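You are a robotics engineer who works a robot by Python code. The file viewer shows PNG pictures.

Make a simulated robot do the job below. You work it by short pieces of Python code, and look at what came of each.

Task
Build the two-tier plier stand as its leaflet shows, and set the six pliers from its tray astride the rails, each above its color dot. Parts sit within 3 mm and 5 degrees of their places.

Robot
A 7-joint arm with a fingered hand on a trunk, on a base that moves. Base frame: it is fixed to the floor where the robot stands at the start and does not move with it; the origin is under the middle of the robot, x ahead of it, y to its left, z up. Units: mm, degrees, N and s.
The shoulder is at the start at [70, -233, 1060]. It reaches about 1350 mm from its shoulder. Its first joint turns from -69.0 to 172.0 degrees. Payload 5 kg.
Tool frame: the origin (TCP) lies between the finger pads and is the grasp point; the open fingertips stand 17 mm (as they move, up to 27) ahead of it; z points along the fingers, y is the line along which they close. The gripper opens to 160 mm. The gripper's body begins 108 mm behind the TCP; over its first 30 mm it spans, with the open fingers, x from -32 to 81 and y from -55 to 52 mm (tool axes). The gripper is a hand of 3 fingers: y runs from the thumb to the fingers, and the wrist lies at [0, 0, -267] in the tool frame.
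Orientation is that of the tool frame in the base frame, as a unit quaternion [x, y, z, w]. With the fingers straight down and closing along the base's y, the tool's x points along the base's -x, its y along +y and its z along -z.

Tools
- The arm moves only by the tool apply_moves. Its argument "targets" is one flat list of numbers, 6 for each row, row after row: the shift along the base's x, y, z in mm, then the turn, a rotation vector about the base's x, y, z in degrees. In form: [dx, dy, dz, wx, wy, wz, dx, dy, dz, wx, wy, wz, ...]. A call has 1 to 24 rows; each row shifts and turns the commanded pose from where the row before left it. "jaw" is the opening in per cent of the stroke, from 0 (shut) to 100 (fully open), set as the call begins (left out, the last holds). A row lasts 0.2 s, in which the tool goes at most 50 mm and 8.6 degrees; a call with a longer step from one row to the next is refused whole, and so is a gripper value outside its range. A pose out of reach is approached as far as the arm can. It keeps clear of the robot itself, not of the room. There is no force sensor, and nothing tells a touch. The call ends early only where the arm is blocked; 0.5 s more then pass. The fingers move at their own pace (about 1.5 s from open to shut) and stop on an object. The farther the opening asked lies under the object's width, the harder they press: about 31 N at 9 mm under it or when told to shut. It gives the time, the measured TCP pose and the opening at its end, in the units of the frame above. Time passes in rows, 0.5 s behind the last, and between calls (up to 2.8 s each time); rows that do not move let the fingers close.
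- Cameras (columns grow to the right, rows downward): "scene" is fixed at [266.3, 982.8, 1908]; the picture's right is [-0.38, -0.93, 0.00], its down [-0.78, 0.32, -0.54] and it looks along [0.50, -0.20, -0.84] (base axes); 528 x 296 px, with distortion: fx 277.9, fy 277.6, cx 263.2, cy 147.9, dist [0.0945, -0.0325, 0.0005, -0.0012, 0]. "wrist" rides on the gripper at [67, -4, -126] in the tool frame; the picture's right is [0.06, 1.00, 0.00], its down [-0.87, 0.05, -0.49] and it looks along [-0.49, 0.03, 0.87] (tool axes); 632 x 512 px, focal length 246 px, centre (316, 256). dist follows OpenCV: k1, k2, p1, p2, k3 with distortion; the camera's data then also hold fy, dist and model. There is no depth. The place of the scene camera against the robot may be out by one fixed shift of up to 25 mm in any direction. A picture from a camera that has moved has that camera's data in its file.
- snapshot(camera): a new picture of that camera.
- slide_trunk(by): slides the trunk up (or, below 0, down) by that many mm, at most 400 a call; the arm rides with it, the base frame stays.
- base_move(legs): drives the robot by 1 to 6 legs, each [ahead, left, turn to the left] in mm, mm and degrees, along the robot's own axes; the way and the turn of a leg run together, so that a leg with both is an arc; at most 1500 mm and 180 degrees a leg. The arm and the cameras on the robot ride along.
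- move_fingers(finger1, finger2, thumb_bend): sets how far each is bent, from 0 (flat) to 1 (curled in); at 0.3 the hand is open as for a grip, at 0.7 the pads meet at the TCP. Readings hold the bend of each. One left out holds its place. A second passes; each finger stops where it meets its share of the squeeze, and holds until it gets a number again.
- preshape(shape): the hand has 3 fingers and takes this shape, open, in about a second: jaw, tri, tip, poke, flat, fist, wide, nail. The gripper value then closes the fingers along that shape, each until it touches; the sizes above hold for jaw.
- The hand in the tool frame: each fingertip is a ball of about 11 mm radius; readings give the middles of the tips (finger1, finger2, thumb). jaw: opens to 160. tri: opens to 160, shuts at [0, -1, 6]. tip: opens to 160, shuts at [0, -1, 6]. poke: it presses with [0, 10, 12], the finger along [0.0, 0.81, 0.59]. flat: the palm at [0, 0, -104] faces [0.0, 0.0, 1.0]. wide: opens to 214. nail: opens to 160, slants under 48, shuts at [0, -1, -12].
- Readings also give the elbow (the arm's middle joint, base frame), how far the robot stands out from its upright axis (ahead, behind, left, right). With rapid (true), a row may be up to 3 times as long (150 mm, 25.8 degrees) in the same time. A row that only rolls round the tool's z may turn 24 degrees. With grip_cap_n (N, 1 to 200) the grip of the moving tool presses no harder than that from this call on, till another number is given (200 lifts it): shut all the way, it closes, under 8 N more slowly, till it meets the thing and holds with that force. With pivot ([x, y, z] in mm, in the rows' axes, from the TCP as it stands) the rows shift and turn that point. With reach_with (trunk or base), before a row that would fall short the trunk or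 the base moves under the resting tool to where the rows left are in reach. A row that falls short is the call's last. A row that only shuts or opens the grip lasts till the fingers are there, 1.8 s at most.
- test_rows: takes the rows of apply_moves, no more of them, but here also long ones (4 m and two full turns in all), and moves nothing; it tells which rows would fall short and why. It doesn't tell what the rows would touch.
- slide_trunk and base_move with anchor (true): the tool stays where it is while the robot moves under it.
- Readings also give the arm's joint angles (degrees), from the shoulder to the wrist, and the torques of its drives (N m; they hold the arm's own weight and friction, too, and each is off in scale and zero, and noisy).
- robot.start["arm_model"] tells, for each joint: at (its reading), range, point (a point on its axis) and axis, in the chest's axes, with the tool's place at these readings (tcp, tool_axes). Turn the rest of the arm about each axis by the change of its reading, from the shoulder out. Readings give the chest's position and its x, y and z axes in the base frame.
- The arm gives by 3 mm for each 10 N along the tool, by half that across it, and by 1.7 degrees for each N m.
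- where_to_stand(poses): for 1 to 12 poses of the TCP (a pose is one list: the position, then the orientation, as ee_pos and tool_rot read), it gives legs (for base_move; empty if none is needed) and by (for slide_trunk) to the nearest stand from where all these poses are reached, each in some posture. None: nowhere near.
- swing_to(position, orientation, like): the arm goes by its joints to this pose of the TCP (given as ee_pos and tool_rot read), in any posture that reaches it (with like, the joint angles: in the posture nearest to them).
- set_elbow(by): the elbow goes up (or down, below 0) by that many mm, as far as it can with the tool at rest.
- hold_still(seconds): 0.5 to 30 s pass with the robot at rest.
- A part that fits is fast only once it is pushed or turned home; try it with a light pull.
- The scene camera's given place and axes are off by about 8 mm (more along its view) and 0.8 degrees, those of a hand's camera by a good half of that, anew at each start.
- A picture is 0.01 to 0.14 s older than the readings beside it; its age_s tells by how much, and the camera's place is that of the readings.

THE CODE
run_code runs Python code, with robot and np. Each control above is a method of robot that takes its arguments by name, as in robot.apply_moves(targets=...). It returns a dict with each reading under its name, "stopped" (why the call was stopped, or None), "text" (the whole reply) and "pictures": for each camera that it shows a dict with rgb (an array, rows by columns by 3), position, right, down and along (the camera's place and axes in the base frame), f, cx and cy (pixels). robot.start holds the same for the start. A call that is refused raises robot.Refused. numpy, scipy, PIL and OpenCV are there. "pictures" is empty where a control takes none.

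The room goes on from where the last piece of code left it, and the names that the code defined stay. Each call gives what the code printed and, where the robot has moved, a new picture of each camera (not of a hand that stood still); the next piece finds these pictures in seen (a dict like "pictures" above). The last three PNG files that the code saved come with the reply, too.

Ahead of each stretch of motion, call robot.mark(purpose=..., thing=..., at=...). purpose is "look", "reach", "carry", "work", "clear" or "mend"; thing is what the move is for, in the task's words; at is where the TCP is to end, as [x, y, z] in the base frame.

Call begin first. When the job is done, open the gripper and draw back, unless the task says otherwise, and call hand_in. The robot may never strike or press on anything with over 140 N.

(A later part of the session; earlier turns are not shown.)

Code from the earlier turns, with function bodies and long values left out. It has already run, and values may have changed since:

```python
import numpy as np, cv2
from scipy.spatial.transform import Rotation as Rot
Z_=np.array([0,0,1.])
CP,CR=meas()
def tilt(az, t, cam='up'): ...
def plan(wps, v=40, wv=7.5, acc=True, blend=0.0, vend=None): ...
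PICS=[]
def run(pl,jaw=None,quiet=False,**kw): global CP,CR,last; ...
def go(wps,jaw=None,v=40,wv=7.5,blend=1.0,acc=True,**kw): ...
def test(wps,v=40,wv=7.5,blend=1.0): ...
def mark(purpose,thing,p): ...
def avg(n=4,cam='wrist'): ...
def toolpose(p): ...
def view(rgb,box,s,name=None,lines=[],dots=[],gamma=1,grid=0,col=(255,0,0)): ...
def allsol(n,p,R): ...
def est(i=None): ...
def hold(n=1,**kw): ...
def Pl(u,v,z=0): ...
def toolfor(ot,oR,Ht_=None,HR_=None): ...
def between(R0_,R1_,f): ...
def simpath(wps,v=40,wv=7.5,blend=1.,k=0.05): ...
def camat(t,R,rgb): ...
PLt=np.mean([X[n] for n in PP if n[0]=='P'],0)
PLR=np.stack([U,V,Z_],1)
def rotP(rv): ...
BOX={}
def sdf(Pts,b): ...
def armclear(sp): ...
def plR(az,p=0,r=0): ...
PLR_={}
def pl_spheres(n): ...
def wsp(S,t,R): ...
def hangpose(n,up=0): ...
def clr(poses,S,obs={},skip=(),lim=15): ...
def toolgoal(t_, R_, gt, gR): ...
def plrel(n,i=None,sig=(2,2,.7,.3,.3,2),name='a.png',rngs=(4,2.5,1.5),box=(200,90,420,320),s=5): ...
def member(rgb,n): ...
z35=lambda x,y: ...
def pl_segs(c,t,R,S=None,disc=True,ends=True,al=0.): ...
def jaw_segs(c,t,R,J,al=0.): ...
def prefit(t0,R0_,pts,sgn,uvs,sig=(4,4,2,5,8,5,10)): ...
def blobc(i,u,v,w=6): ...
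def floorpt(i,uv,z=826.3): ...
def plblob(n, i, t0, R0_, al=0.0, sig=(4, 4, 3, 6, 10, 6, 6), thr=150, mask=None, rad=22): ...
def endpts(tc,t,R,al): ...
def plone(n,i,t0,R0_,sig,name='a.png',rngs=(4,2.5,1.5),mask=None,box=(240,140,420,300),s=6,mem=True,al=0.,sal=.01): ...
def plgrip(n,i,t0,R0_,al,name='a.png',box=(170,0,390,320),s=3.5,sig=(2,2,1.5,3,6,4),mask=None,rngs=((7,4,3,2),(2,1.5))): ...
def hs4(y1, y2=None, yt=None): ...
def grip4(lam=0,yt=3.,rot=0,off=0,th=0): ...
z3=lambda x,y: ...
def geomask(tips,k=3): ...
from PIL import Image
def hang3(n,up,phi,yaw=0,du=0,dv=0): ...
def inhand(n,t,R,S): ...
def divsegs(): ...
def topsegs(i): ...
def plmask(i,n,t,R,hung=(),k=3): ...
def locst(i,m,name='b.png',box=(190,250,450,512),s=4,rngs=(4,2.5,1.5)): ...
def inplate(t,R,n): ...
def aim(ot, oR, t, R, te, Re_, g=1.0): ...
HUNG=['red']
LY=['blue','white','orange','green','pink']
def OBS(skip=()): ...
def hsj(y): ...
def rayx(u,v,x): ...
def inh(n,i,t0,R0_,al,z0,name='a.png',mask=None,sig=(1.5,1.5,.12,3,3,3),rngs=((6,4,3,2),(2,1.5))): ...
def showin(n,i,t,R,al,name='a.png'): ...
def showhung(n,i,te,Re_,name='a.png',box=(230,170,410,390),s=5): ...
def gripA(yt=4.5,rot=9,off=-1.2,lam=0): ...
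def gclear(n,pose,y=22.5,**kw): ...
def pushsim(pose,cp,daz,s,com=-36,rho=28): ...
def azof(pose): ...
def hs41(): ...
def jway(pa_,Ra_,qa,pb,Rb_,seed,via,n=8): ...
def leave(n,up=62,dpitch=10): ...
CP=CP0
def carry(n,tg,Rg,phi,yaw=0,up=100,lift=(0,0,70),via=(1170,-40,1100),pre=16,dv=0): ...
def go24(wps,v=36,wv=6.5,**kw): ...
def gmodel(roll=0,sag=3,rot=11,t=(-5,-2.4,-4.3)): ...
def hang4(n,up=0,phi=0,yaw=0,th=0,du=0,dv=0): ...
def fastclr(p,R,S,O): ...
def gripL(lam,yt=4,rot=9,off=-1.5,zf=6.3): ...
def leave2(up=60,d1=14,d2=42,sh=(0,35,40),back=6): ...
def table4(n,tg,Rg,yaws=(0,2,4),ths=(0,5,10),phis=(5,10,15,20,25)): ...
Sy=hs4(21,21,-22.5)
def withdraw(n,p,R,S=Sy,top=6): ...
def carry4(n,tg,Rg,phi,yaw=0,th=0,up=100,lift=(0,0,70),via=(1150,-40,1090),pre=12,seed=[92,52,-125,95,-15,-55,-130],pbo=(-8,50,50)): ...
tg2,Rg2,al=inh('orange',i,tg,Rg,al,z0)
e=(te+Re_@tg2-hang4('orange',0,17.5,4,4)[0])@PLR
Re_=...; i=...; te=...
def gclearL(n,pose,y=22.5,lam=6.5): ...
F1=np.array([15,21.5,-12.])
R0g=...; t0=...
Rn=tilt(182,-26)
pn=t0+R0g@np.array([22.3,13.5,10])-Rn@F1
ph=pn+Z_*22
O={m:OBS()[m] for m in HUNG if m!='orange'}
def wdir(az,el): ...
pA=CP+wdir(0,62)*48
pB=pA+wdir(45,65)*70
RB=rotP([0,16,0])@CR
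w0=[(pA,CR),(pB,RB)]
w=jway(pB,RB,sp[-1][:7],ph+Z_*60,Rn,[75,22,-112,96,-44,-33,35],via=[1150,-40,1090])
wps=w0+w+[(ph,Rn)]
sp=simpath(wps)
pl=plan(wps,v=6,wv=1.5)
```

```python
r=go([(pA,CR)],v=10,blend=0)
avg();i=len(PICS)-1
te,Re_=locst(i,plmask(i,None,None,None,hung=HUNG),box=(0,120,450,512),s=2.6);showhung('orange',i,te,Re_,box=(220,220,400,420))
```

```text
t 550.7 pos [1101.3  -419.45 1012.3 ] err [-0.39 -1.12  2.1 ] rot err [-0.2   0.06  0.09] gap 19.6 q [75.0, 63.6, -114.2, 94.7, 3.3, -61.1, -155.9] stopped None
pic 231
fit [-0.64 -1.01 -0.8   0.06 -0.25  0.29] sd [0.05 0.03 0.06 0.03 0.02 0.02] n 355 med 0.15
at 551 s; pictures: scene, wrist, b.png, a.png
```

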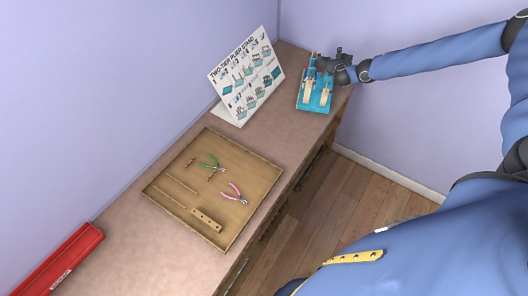

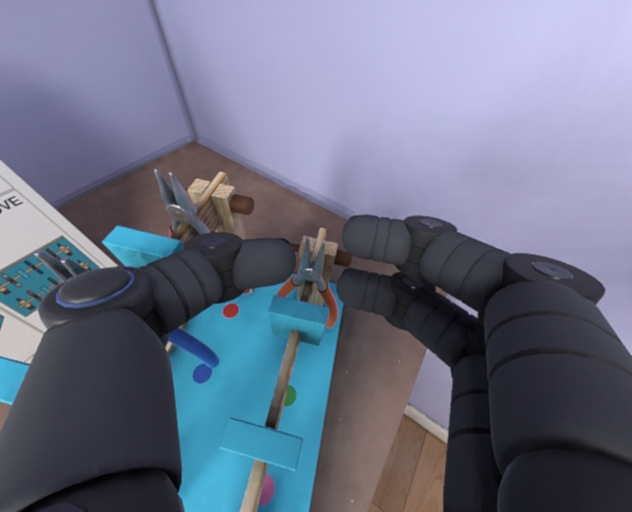

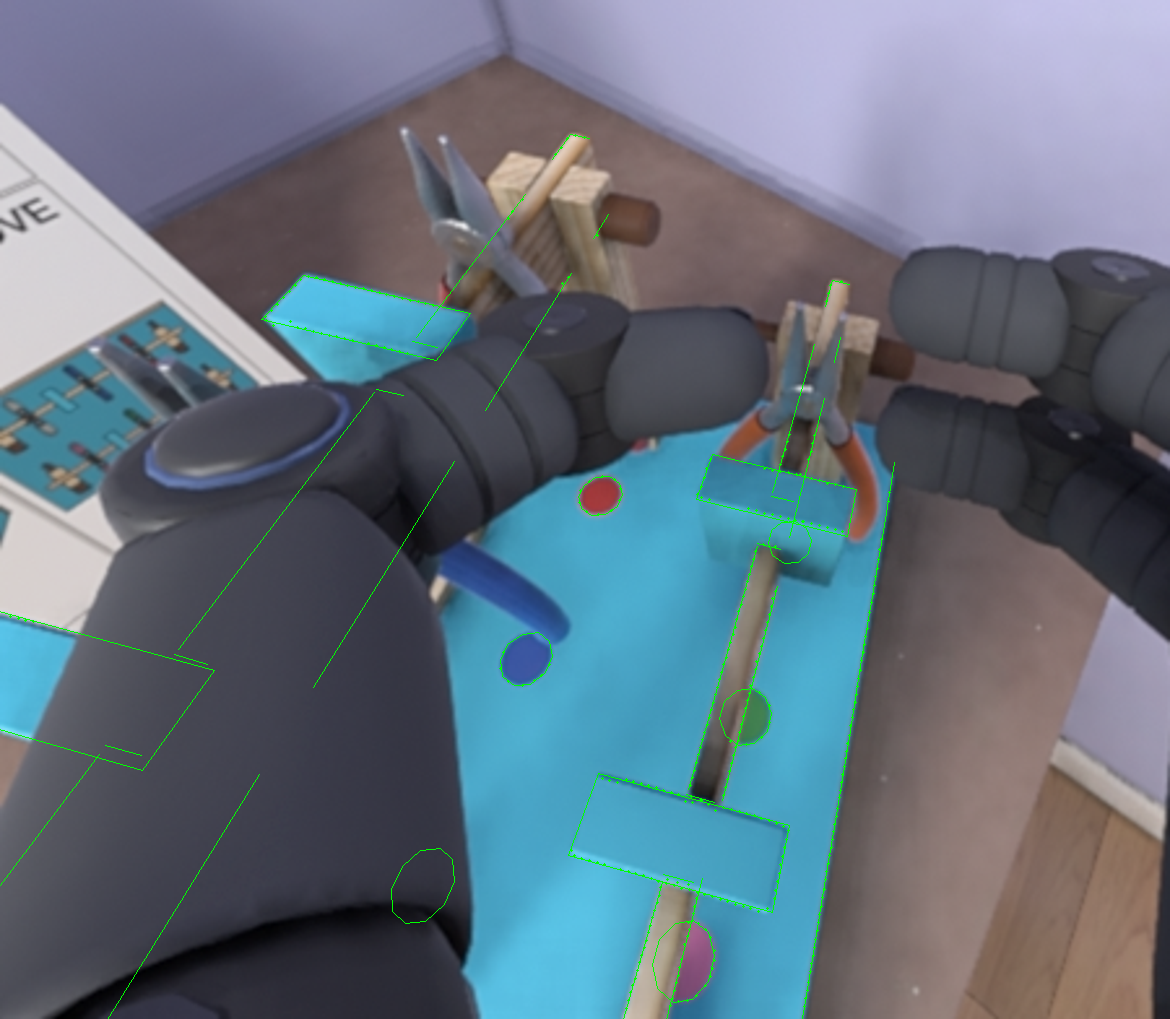

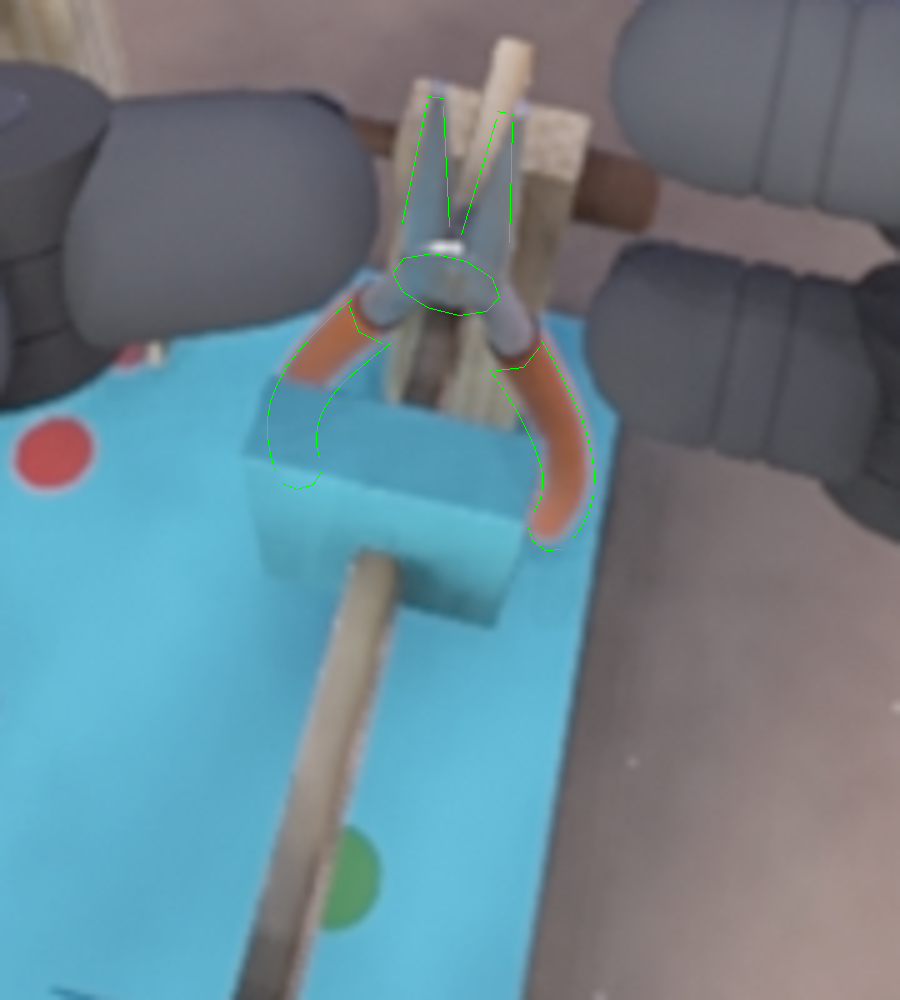

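```python
member.bg='tray'
wps=[(pB,RB)]+w+[(ph,Rn)]
print(clr(plan(wps,v=6,wv=1.5),Sy,OBS(),lim=25));armclear(simpath(wps,45,8.4))
mark('reach','green pliers',pn)
r=go24(wps);print(r['fingertips'])
avg();i=len(PICS)-1
t_,R_=plrel('green',i,box=(200,100,450,400),s=4,rngs=(7,5,3,1.5),sig=(3,3,1,.3,.3,2))
```

```text
{'blue': (10.1, 0, [0, -69, -57]), 'DBL': (13.9, 0, [0, -69, -57]), 'DBR': (17.7, 0, [0, -50, -30]), 'green': (17.8, 151, [20, 13, 0]), 'bar1': (18.3, 151, [10, 13, 0]), 'orange': (19.7, 0, [-10, 13, 0]), 'DFR': (20.7, 0, [-20, 13, 0])}
arm min l [-261. -239. -222. -261.] min z [1220. 1167. 1098. 1049.] margin 11.0 end [ 54.  24. -82.  94. -55. -47.  21.   0.]
rows 24 1.16
t 555.9 pos [1277.18  284.23  860.4 ] err [-0.98 -0.07  2.11] rot err [0.13 0.49 0.27] gap 19.6 q [56.2, 24.4, -84.2, 95.7, -56.0, -45.3, 23.2] stopped None
[[15.1, 21.2, -12.7], [-14.6, 20.2, -11.9], [0.1, -22.7, -12.6]]
pic 232
d [-1.26 -0.58  0.12  0.23  0.09  0.39 -0.02] hinge -0.0 n [32, 13] ends []
plier at [1272.67  281.53  830.62] az -179.7 | f1 [22.5 16.  34.3] f2 [ 22.4 -11.1  46.4] thumb [-20.9   0.9  40.5]
at 556 s; pictures: scene, wrist, a.png
```

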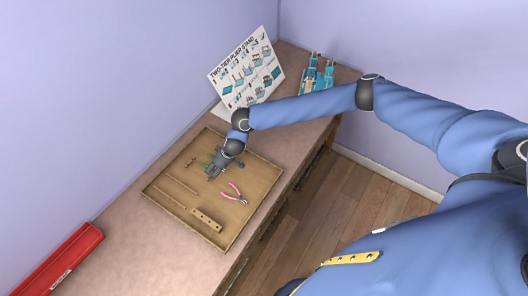

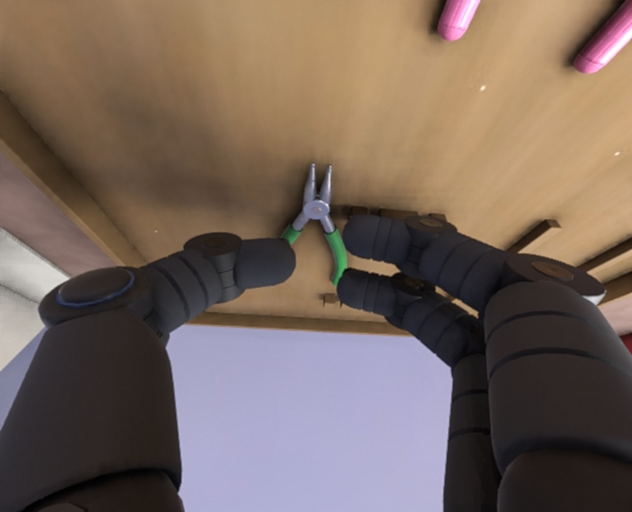

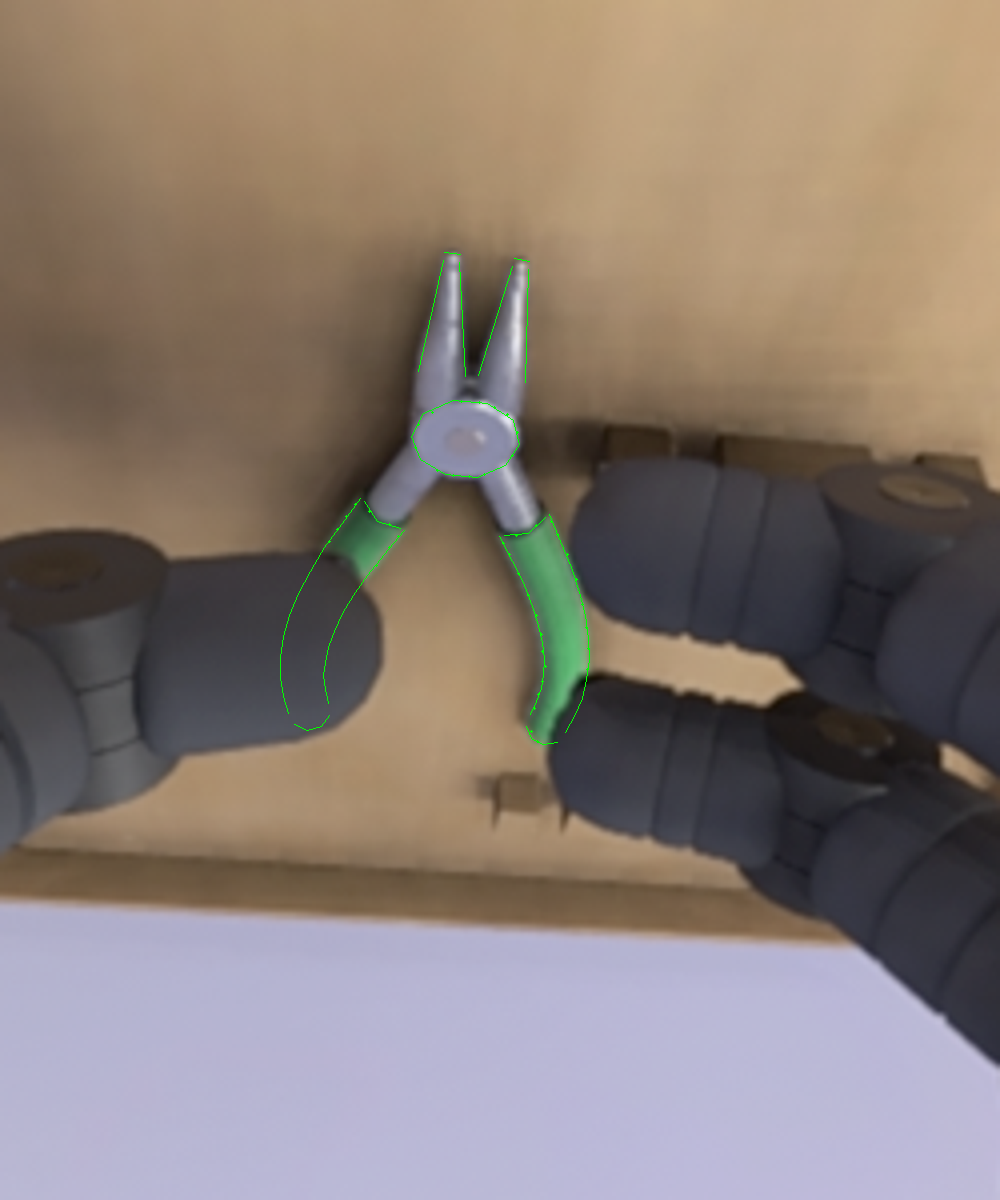

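```python
tt,RR=toolpose(PICS[i]);t0,R0g=PLR_['green'];R0g=plR(azof(PLR_['green']))
dd=(t0+R0g@np.array([22.3,14,10]))-(tt+RR@F1);print(dd)
p0=CP+dd;f1w=p0+CR@F1
sw=[]
for f in np.linspace(0,1,7)[1:]:
    Rk=Rot.from_rotvec([0,0,28*max(0,(f*42-7)/35)],degrees=True).as_matrix()@CR;sw.append((f1w+np.array([0,-42*f,0])-Rk@F1,Rk))
print(clr([(p+tt-CP,R) for p,R in [(p0,CR)]+sw],hs4(21,21,-22.7),OBS(['green']),lim=10))
mark('work','green pliers (slide off the tray bar)',sw[-1][0])
pl=plan([(p0,CR)],v=8,blend=0);CP0=CP.copy();CP=p0;pl2=plan(sw,v=7,wv=5,blend=0);CP=CP0;print(len(pl),len(pl2))
r=run(pl+pl2)
print(r['fingertips'],r['joint torques'])
avg();i=len(PICS)-1
PLR_['green']=pushsim(PLR_['green'],(7.5,12),-90,35,-42);print(PLR_['green'][0],azof(PLR_['green']))
t_,R_=plrel('green',i,box=(200,100,450,400),s=4,rngs=(9,6,4,2.5,1.5),sig=(4,4,.8,.3,.3,5))
```

```text
[  1.52  -0.59 -23.7 ]
{'table': (3.8, 6, [20, 13, 0]), 'bar1': (6.0, 0, [15, 21, -12])}
5 9
t 559.2 pos [1285.68  251.28  837.2 ] err [-1.51 -2.02  2.61] rot err [0.06 0.11 0.2 ] gap 19.7 q [60.1, 28.6, -89.8, 90.5, -46.3, -25.0, -9.3] stopped None
[[15.1, 21.2, -12.7], [-14.6, 20.2, -11.9], [0.1, -22.7, -12.6]] [44.69, 1.91, 16.03, 8.56, 2.02, -0.11, 0.26]
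pic 233
[1274.86  253.21  830.5 ] 208.87620815386302
d [-2.64 -4.97  0.39 -0.1   0.02  8.89 -0.01] hinge 0.0 n [4, 13] ends []
plier at [1280.48  253.3   830.89] az -142.2 | f1 [19.1 13.4 10.8] f2 [ 14.5 -13.3  23.1] thumb [-26.2   5.8  17.2]
at 559 s; pictures: scene, wrist, a.png
```

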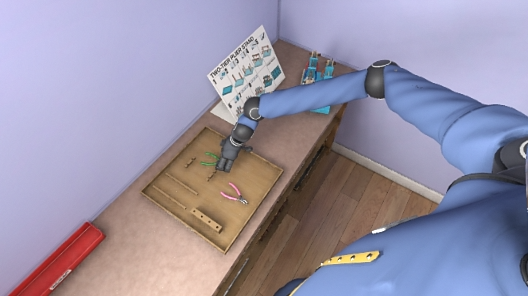

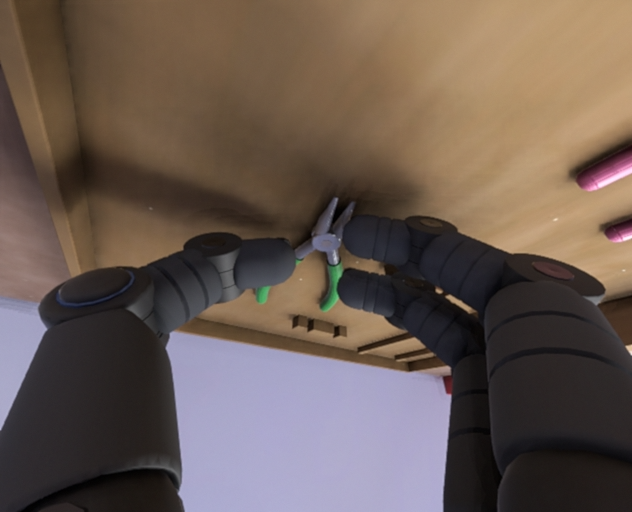

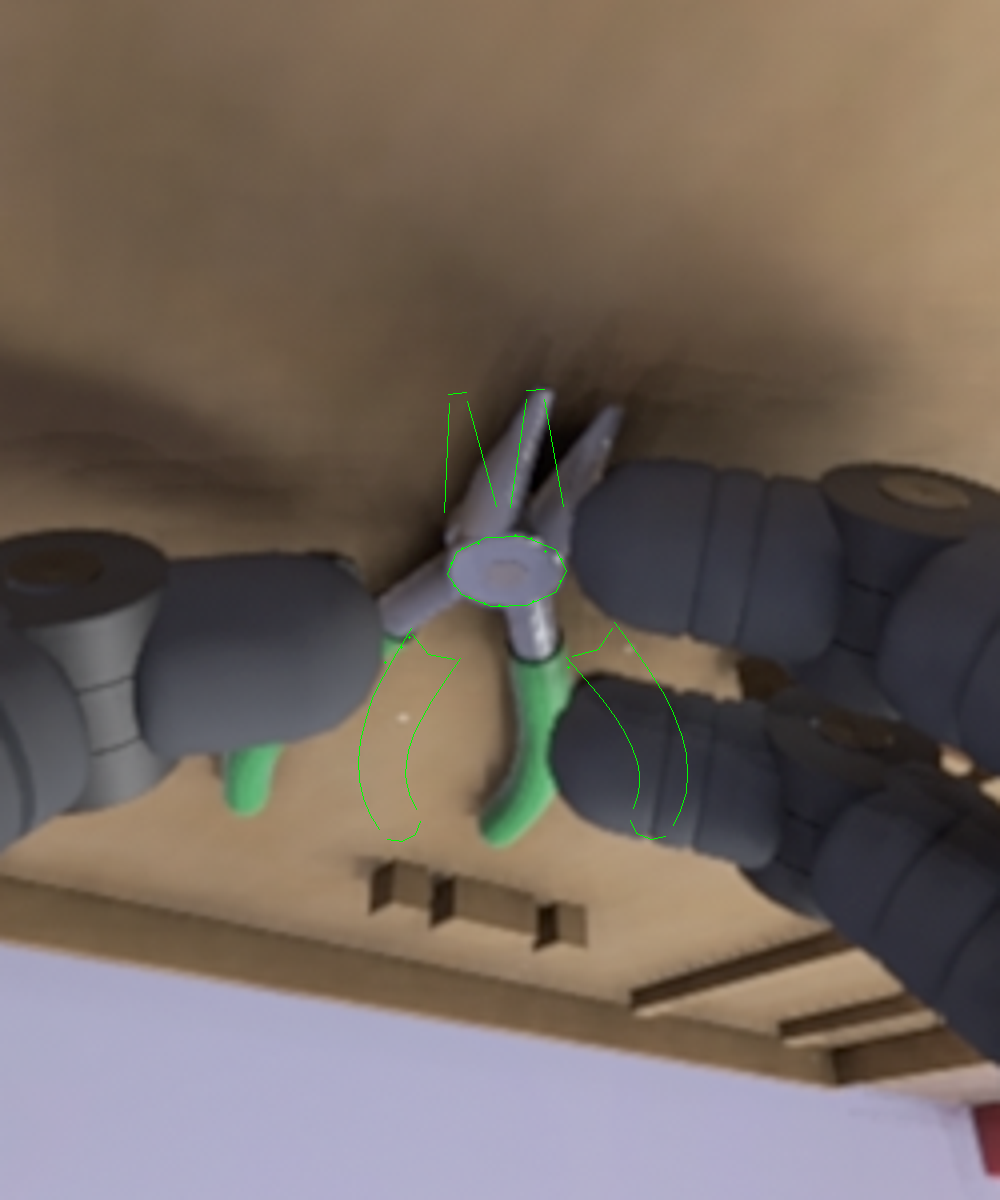

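```python
PLR_['green']=(np.array([1280.5,253.3,830.5]),plR(194.5))
t_,R_=plrel('green',i,box=(200,100,450,400),s=4,rngs=(7,4,2.5,1.5),sig=(3,3,.8,.3,.3,4))
for y in(22.5,21): print(gclearL('green',PLR_['green'],y))
```

```text
d [-0.26  0.47  0.65  0.18  0.06  3.63 -0.01] hinge -0.0 n [27, 14] ends [2.1 0.8]
plier at [1280.11  252.93  831.15] az -161.9 | f1 [13.7 18.6 10.5] f2 [18.3 -8.  22.9] thumb [-26.4  -3.7  16.9]
{'bar1': (-2.2, 0, [-15, 42, -20])}
{'bar1': (-2.0, 0, [-15, 45, -21])}
at 559 s; pictures: a.png
```

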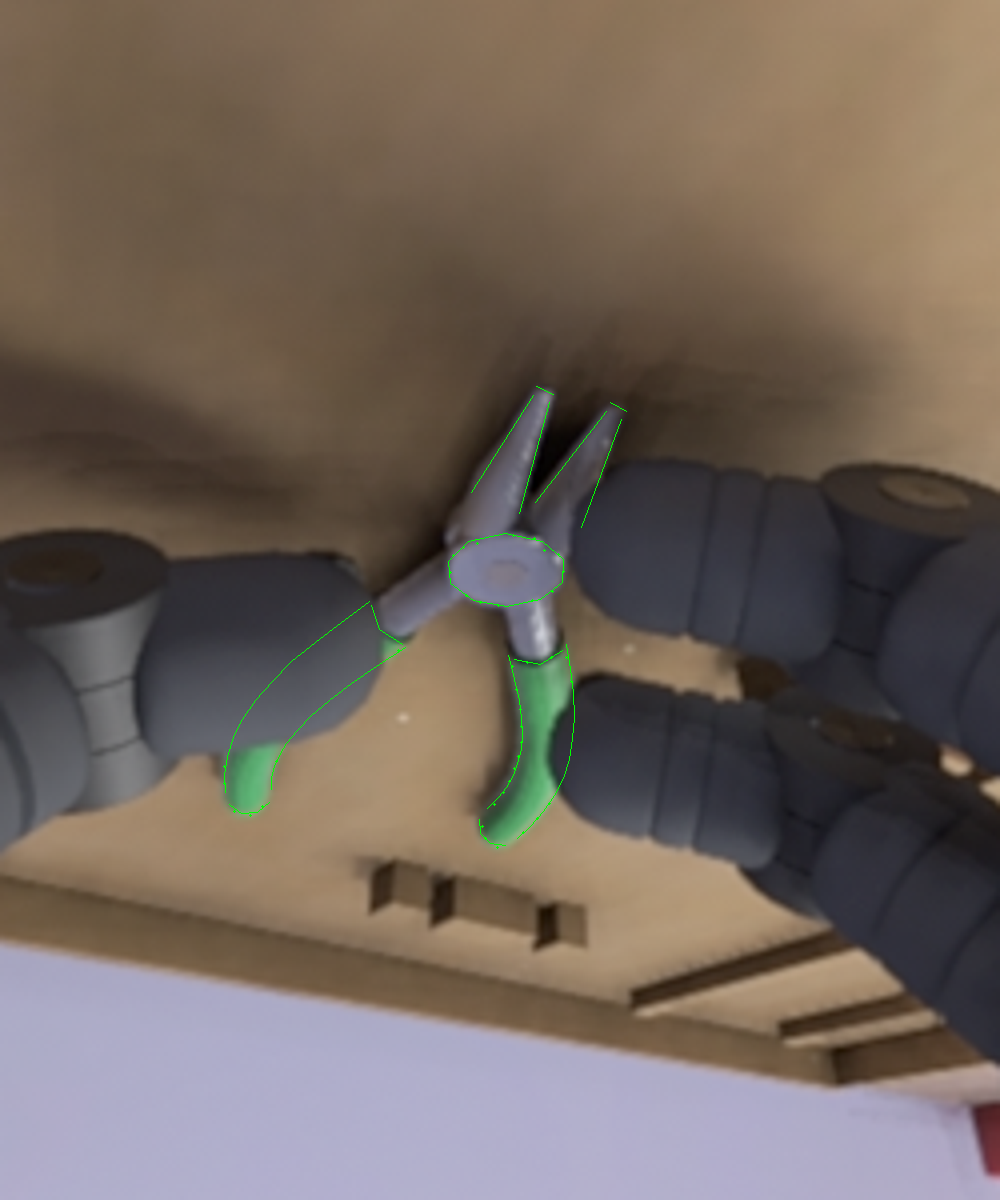

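```python
r=go([(CP+np.array([-1.5,-12,0]),CR)],v=6)
avg();i=len(PICS)-1
PLR_['green']=(np.array([1280,243,830.5]),plR(204))
t_,R_=plrel('green',i,box=(200,100,450,400),s=4,rngs=(7,4,2.5,1.5),sig=(3,3,.8,.3,.3,4))
print(gclearL('green',PLR_['green'],22))
gt,gR=gripL(7,yt=3.5,rot=9,off=-1.3)
pg,Rg_=toolfor(np.array([*PLR_['green'][0][:2],830.3]),plR(azof(PLR_['green'])),gt,gR)
tt,RR=toolpose(PICS[i]);pg=pg+CP-tt;print(pg-CP)
wps=[(CP+Z_*8+CR[:,1]*4,CR),(pg+Z_*16,Rg_),(pg+Z_*11,Rg_)]
print(clr([(p+tt-CP,R) for p,R in plan(wps,v=3,wv=2)],hs4(21,21,-22.7),OBS(),lim=10))
```

```text
t 560.4 pos [1284.41  239.76  836.6 ] err [-1.27 -1.54  2.01] rot err [-0.03  0.14  0.02] gap 19.7 q [60.1, 29.3, -89.6, 90.3, -46.2, -24.3, -10.0] stopped None
pic 234
d [ 0.5  -2.52 -0.2   0.25  0.09 -0.18 -0.09] hinge -0.0 n [29, 14] ends [0.7 0.5]
plier at [1282.1   244.48  830.3 ] az -156.2 | f1 [13.7 21.4 10.5] f2 [15.6 -5.6 22.9] thumb [-28.5   3.2  16.9]
{'bar1': (4.4, 0, [-15, 46, -21])}
[-5.18  3.21 -9.19]
{'green': (-0.5, 0, [15, 13, 0]), 'table': (4.7, 0, [20, 13, 0])}
at 560 s; pictures: scene, wrist, a.png
```

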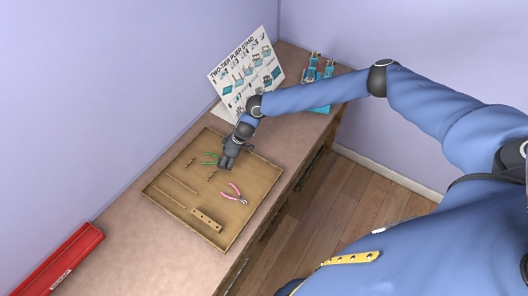

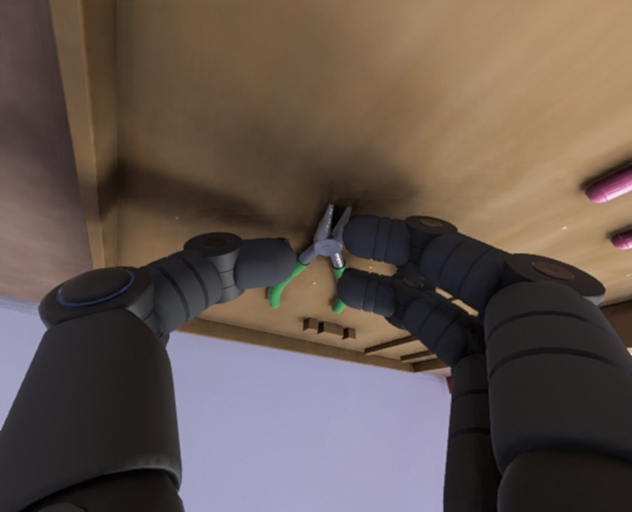

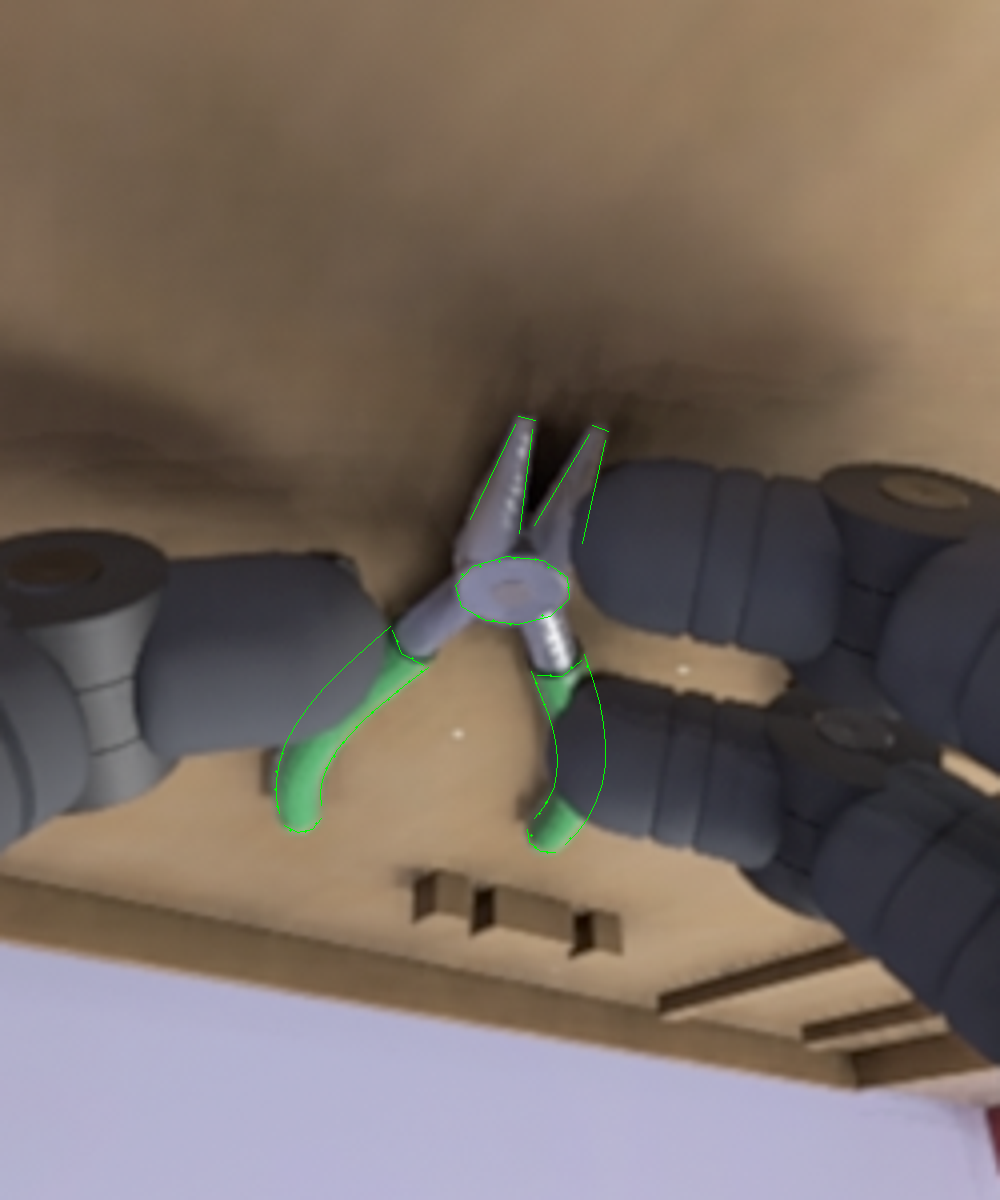

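```python
mark('reach','green pliers',pg)
wps=[(CP+Z_*2+CR[:,1]*5.5,CR),(pg+Z_*15,between(CR,Rg_,.6)),(pg+Z_*11,Rg_)]
print(clr([(p+tt-CP,R) for p,R in plan(wps,v=3,wv=2,blend=.5)],hs4(21,21,-22.7),OBS(),lim=10))
r=go(wps,v=6,wv=5.5,blend=.5)
avg();i=len(PICS)-1
t_,R_=plrel('green',i,box=(200,150,430,400),s=4,rngs=(6,4,2.5,1.5),sig=(3,3,1,.3,.3,2))
dp,dR=toolgoal(t_,R_,gt,gR);print(dp,Rot.from_matrix(dR).as_rotvec(degrees=True));print(gclearL('green',PLR_['green'],21.5,7))
```

```text
{'green': (0.1, 0, [15, 13, 0]), 'table': (4.1, 0, [20, 13, 0])}
t 563.0 pos [1277.22  242.9   837.2 ] err [-3.28 -1.61  0.8 ] rot err [ 0.1   0.09 -0.14] gap 19.7 q [70.0, 13.3, -98.8, 78.0, -73.5, -23.4, 6.2] stopped None
pic 235
d [ 0.35  0.54 -0.06  0.03 -0.07  0.01  0.02] hinge -0.0 n [69, 19] ends [0.2 0.7]
plier at [1281.47  244.58  830.44] az -156.2 | f1 [19.3 22.8 17. ] f2 [22.9 -6.7 16.3] thumb [-21.4   1.2  22.2]
[  0.66   0.77 -10.36] [-0.08 -0.04  0.06]
{'bar1': (4.9, 0, [-15, 45, -21])}
at 563 s; pictures: scene, wrist, a.png
```

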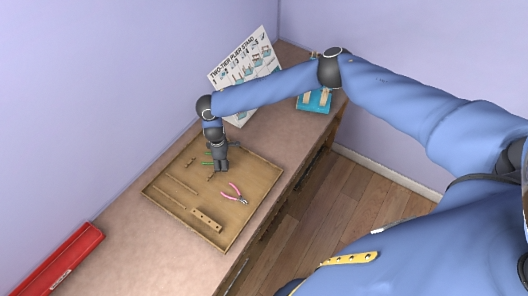

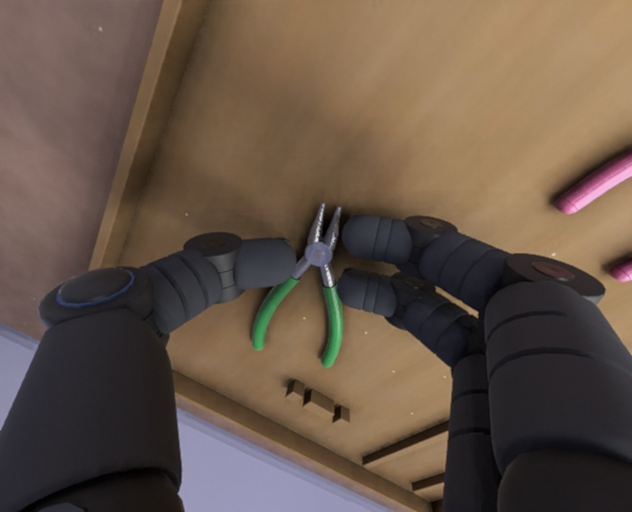

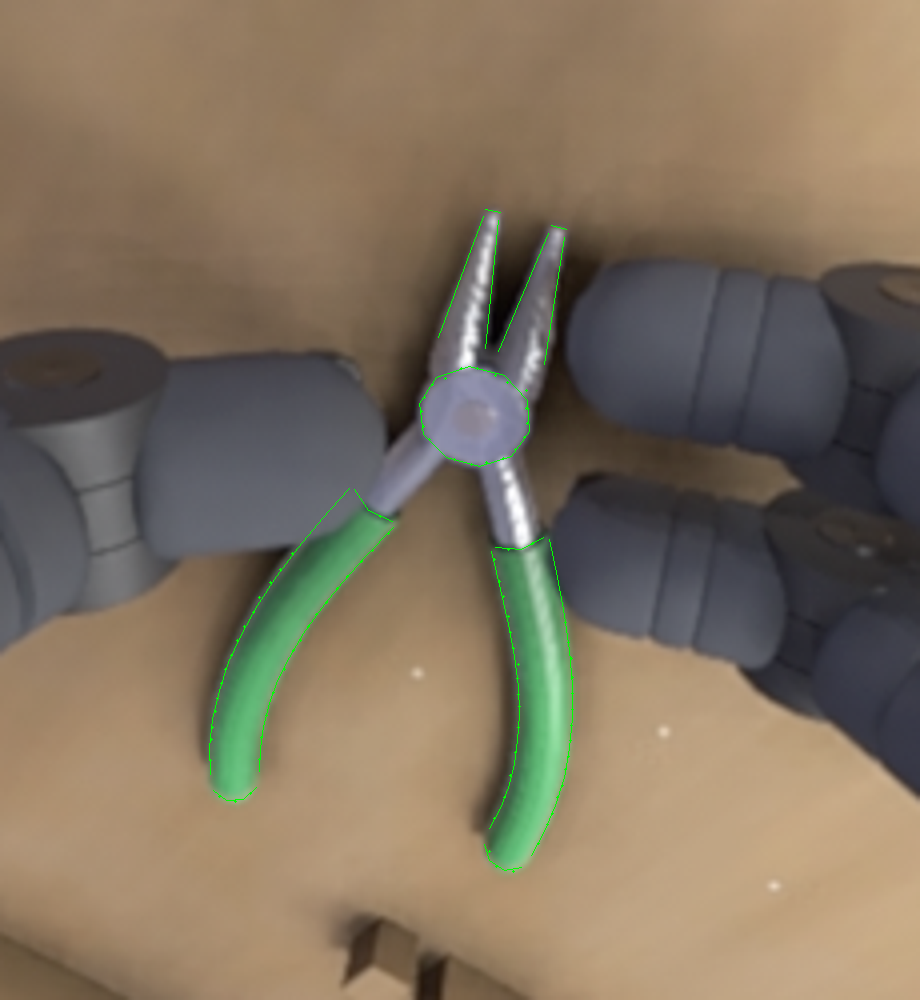

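```python
r=go([(CP+np.array([-.5,.7,dp[2]-.5]),CR)],v=5)
print(r['fingertips'],r['joint torques'])
avg();i=len(PICS)-1
t_,R_=plrel('green',i,box=(200,150,430,400),s=4,sig=(2,2,1.2,.3,.3,2))
```

```text
t 564.3 pos [1278.45  244.85  827.  ] err [-1.55 -0.36  1.46] rot err [ 0.21  0.1  -0.04] gap 19.8 q [69.4, 13.0, -99.0, 77.0, -72.7, -23.6, 5.5] stopped None
[[15.5, 20.0, -12.1], [-14.6, 20.2, -11.9], [0.1, -22.7, -12.6]] [47.96, -1.97, 14.7, 3.46, 0.59, -0.7, 0.19]
pic 236
d [-0.21 -0.29  0.14  0.1   0.02 -0.03 -0.07] hinge -0.0 n [80, 19] ends [0.6 0.2]
plier at [1281.82  244.51  830.64] az -156.2 | f1 [19.7 22.3  6. ] f2 [24.6 -7.4  5.8] thumb [-19.7   0.5  11.5]
at 564 s; pictures: scene, wrist, a.png
```

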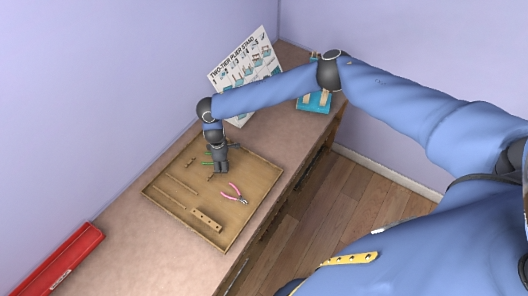

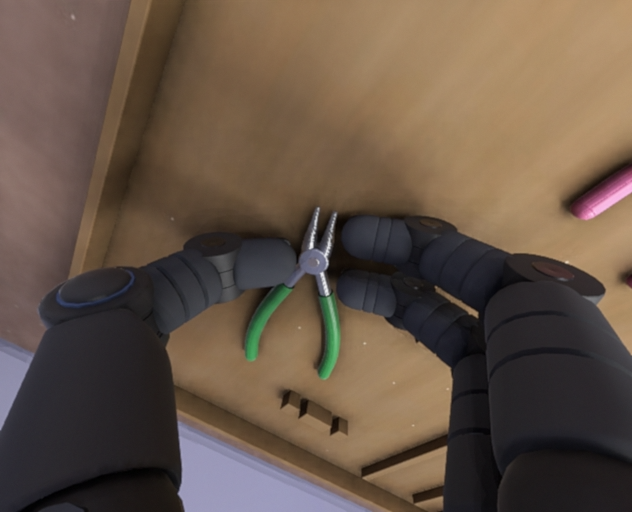

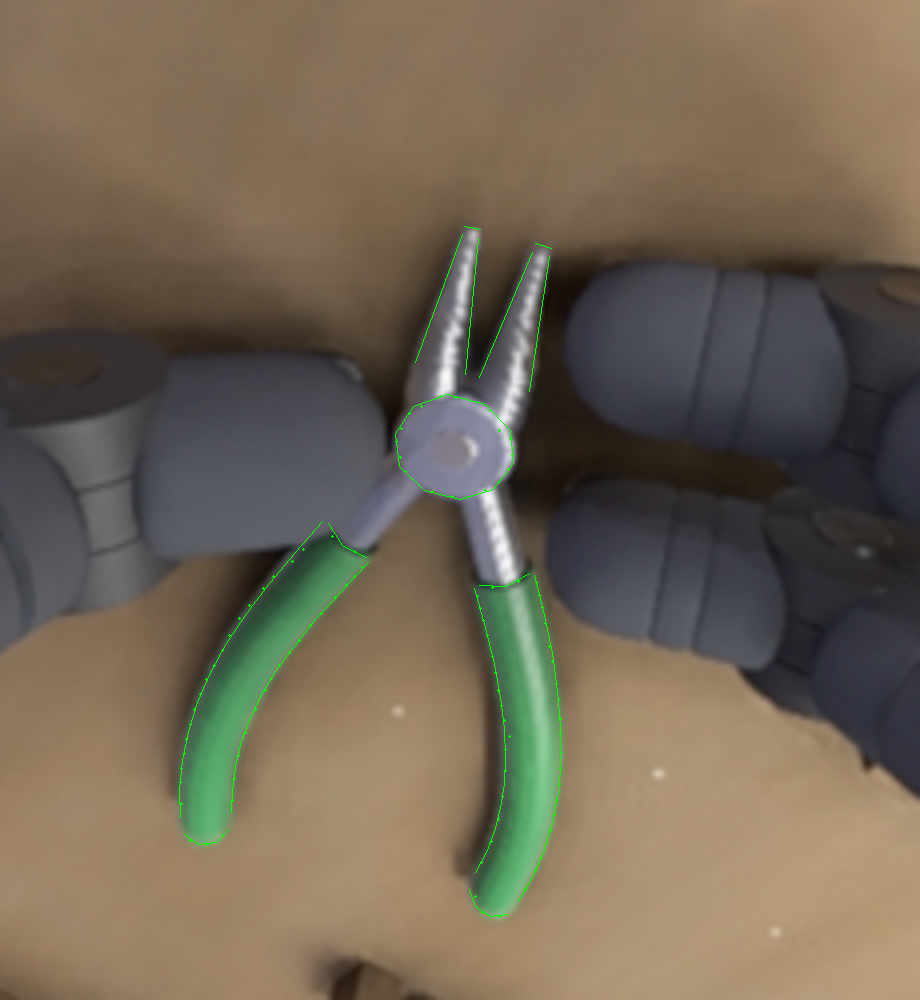

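```python
z0=-2.6
r=run([(CP-Z_*.5,CR),(CP-Z_*1.0,CR)]+[(CP-Z_*1.0,CR)]*4,jaw=0,grip_cap_n=8)
print(r['fingertips'],r['joint torques'])
mark('carry','green pliers',hangpose('green')[0])
r=run([(CP+Z_*z,CR) for z in(.7,1.4,3,7,13,19,24,26)])
print(r['fingertips'],r['bend'],r['joint torques'])
avg();i=len(PICS)-1;tg,Rg,al=inh('green',i,t_,R_,0,z0,rngs=((9,6,4,3,2),(2,1.5)));print(tg,al)
```

```text
t 566.0 pos [1278.38  244.4   826.7 ] err [-1.62 -0.81  2.16] rot err [0.09 0.1  0.02] gap 11.3 q [69.4, 13.0, -99.0, 77.0, -72.7, -23.6, 5.5] stopped None
[[15.0, 14.8, -12.1], [-15.5, 16.5, -11.9], [-0.2, -17.4, -14.4]] [47.49, -2.93, 14.44, 3.99, 0.57, -0.77, 0.15]
t 567.9 pos [1279.06  241.87  851.2 ] err [-0.94 -3.34  0.66] rot err [0.09 0.1  0.02] gap 8.6 q [73.0, 13.2, -102.0, 79.6, -72.5, -20.6, 8.6] stopped None
[[15.0, 14.8, -12.1], [-15.0, 14.8, -11.6], [0.1, -17.7, -13.3]] [0.73, 0.72, 0.59] [49.15, -3.64, 15.39, 3.65, 0.38, -0.66, 0.14]
pic 237
d [-0.13  0.32 -0.03  7.05  5.64 -0.61 -0.15] hinge 0.3 n [56, 10] ends [2.7 0.6]
d [ 0.24  0.07 -0.03 -0.45 -1.37 -0.26 -0.18] hinge 0.5 n [56, 10] ends [0.3 1.2]
world [1282.8   242.46  854.47] pitch 6.7 roll -4.5 tips in plier [[13.7, 22.1, 6.1], [18.7, -7.3, 9.4], [-15.8, 2.4, 11.2]]
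[-3.51 -1.85 -2.55] 0.4583998495605558
at 568 s; pictures: scene, wrist, a.png
```

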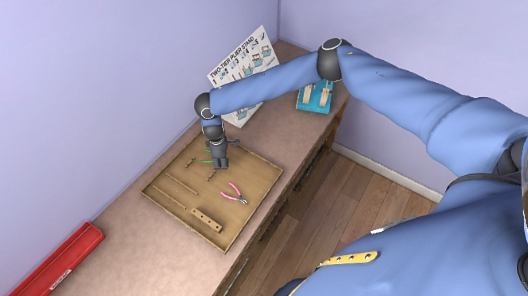

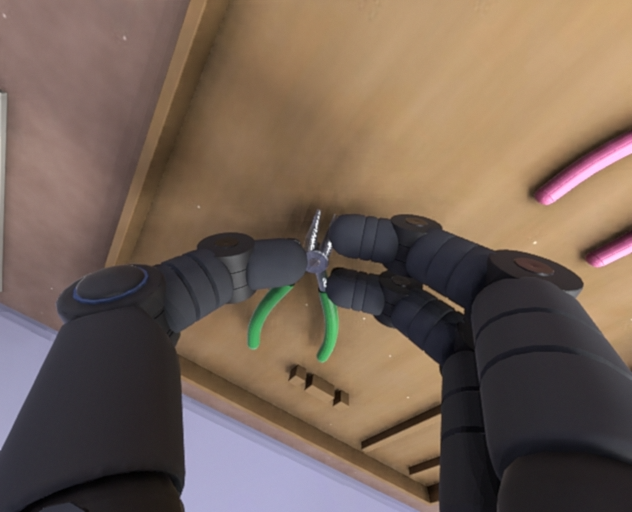

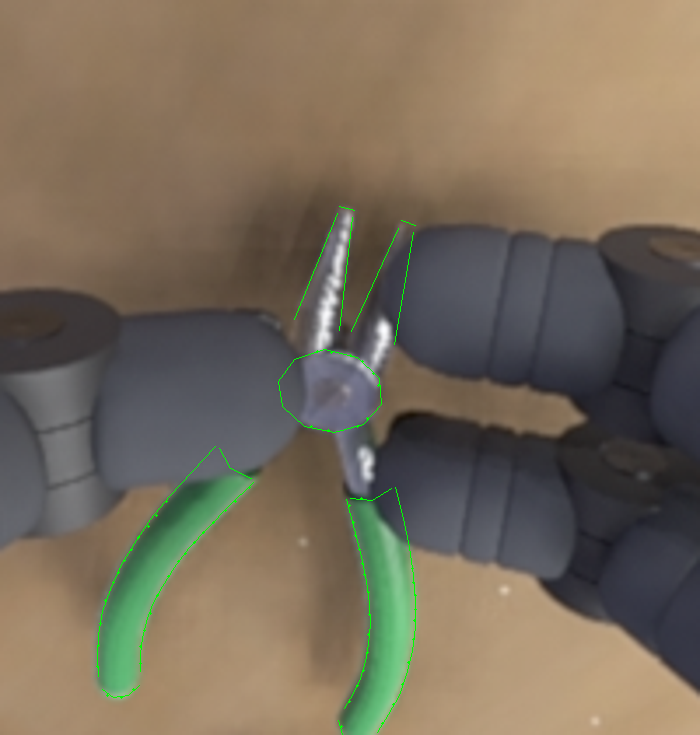

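```python
i=len(PICS)-1
if 'green' in LY: LY.remove('green')
def rayT(i,u,v):
    c=camat(*est(i),PICS[i]['rgb']);d_=c['along']+c['right']*(u-c['cx'])/c['f']+c['down']*(v-c['cy'])/c['f'];return c['position'],d_/np.linalg.norm(d_)
a=view(PICS[230]['rgb'],(280,195,360,345),7,gamma=.7,grid=10);b=view(PICS[231]['rgb'],(280,215,360,365),7,gamma=.7,grid=10)
Image.fromarray(np.hstack([a,b])).save('a.png')
```

```text
at 568 s; pictures: a.png
```

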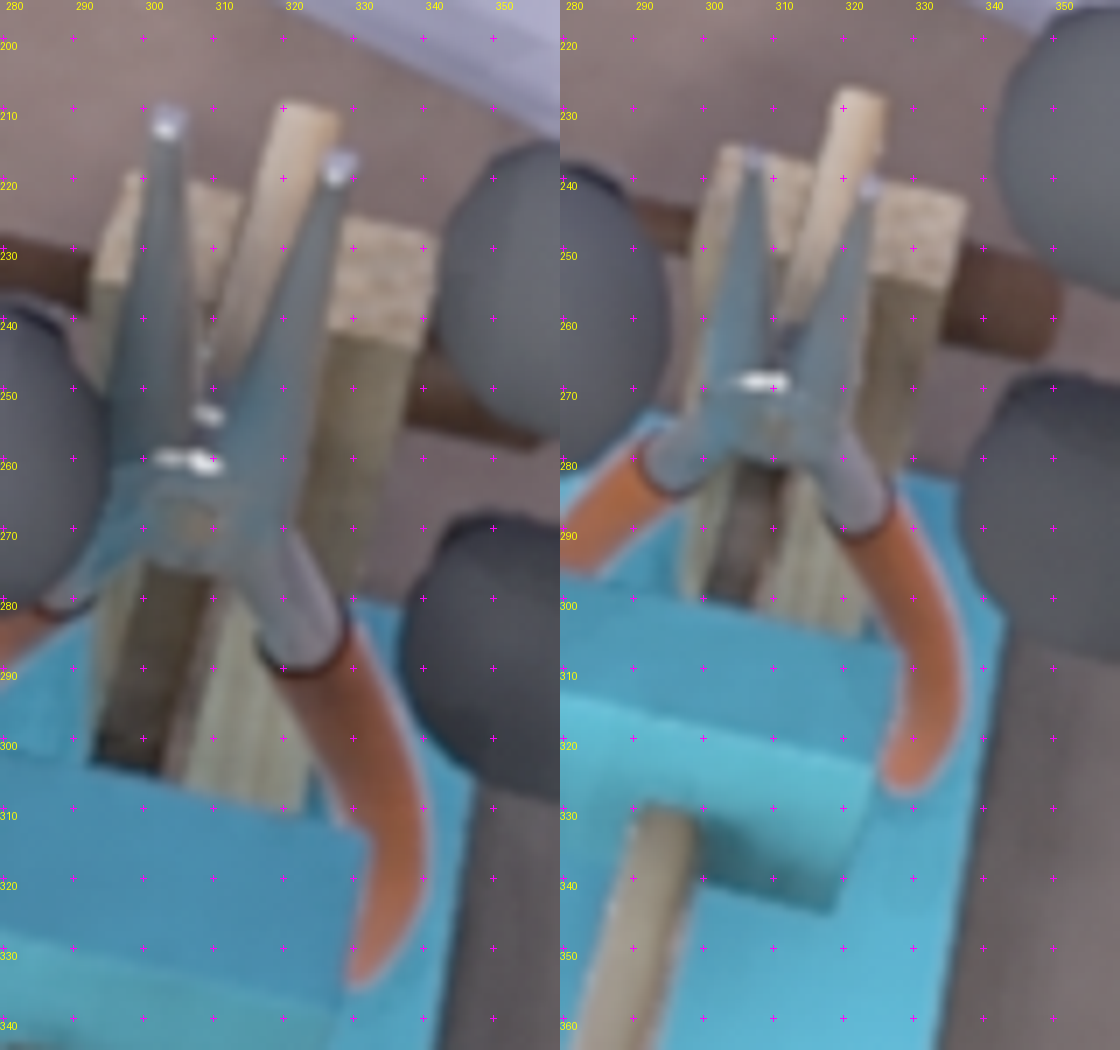

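```python
def atz(i,u,v,z):
    o,d_=rayT(i,u,v);zz=Pl(0,0,z)[2];return ((o+d_*(zz-o[2])/d_[2])-PLt)@PLR
for i_,A,B,z in((230,(303.6,211.7),(327.8,217.8),117+36),(231,(307.4,237),(323.8,241.4),117+36),(231,(295.8,280.5),(321.8,286.4),117-19.7)):
    a,b=atz(i_,*A,z),atz(i_,*B,z);print(i_,a.round(1),b.round(1),'yaw',np.degrees(np.arctan2(b[0]-a[0],a[1]-b[1])).round(1))
print(atz(231,328.5,325,117-90))
O={m:OBS()[m] for m in HUNG}
S0=hs4(14.8,14.8,-17.5);Sx=hs4(19,19,-21)
table4('green',tg,Rg,yaws=(3,6,9),ths=(0,5,10),phis=(0,5,10,15,20))
```

```text
230 [ 66.8 -38.7 153. ] [ 66.2 -48.9 153. ] yaw -2.8
231 [ 67.  -37.9 153. ] [ 66.4 -48.1 153. ] yaw -3.3
231 [ 67.4 -31.5  97.3] [ 67.5 -52.4  97.3] yaw 0.4
[ 65.69 -67.02  27.  ]
3 0 [(0, '-12.2', 'white'), (5, '-9.8', 'white'), (10, '-7.0', 'white'), (15, '-4.1', 'white'), (20, '-3.5', 'DBL')]
3 5 [(0, '-9.8', 'white'), (5, '-6.8', 'white'), (10, '-4.0', 'white'), (15, '-1.8', 'DBL'), (20, '-3.1', 'DBL')]
3 10 [(0, '-6.6', 'white'), (5, '-3.8', 'white'), (10, '-0.6', 'white'), (15, '-0.9', 'DBL'), (20, '-2.8', 'DBL')]
6 0 [(0, '-11.7', 'white'), (5, '-9.1', 'white'), (10, '-6.4', 'white'), (15, '-3.6', 'white'), (20, '-0.3', 'white')]
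6 5 [(0, '-8.5', 'white'), (5, '-6.1', 'white'), (10, '-3.3', 'white'), (15, '-0.1', 'white'), (20, '0.6', 'DBL')]
6 10 [(0, '-7.5', 'rF'), (5, '-2.6', 'white'), (10, '0.4', 'white'), (15, '3.0', 'DBL'), (20, '1.6', 'DBL')]
9 0 [(0, '-8.9', 'white'), (5, '-6.8', 'white'), (10, '-4.4', 'white'), (15, '-1.7', 'white'), (20, '1.3', 'white')]
9 5 [(0, '-6.2', 'rF'), (5, '-3.9', 'white'), (10, '-1.3', 'white'), (15, '1.7', 'white'), (20, '3.4', 'DFL')]
9 10 [(0, '-6.3', 'rF'), (5, '-1.6', 'DFL'), (10, '-0.1', 'DFL'), (15, '1.7', 'DFL'), (20, '3.8', 'DFL')]
at 568 s; pictures: none, as the robot has not moved
```

```python
wps=carry4('green',tg,Rg,20,8.5,6,up=105,lift=(-10,0,60),via=(1140,-30,1120),pbo=(-12,45,55))
```

```text
qb [  84.   71. -103.  106.  -39.  -51. -130.] 0.0
arm min l [-262. -225. -209. -249.] min z [1361. 1142. 1086. 1061.] margin 9.0 end [  80.   61. -127.   96.    8.  -61. -149.    0.]
[[  74.   13. -102.   81.  -73.  -20.   10.    0.]
 [  84.   24. -105.  100.  -74.  -20.    5.    0.]
 [  93.   38. -109.  114.  -71.  -25.  -16.    0.]
 [  99.   53. -111.  120.  -68.  -34.  -47.    0.]
 [  98.   65. -113.  117.  -58.  -44.  -86.    0.]
 [  93.   70. -116.  106.  -34.  -52. -128.    0.]
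 [  81.   62. -127.   97.    6.  -60. -149.    0.]]
{'DFR': (14.1, 23, [-95, 10, 8]), 'DFL': (27.7, 22, [-95, 10, 8]), 'rF': (28.7, 23, [-95, 10, 8]), 'table': (29.0, 0, [-95, 10, 8]), 'bar1': (36.7, 0, [-15, 39, -21]), 'blue': (37.6, 23, [-87, -42, 11]), 'DBL': (37.9, 21, [-87, -42, 11])}
descent {'rF': (2.5, 20, [-15, 3, -1]), 'DBL': (3.1, 17, [0, -67, -55]), 'DFL': (5.5, 20, [0, -36, -21])}
26 every row is in reach
fingertips at the last pose, as now bent (base frame): [[1100.0, 290.0, 988.0], [1089.0, 295.0, 960.0], [1106.0, 323.0, 975.0]]
at 568 s; pictures: scene, wrist
```

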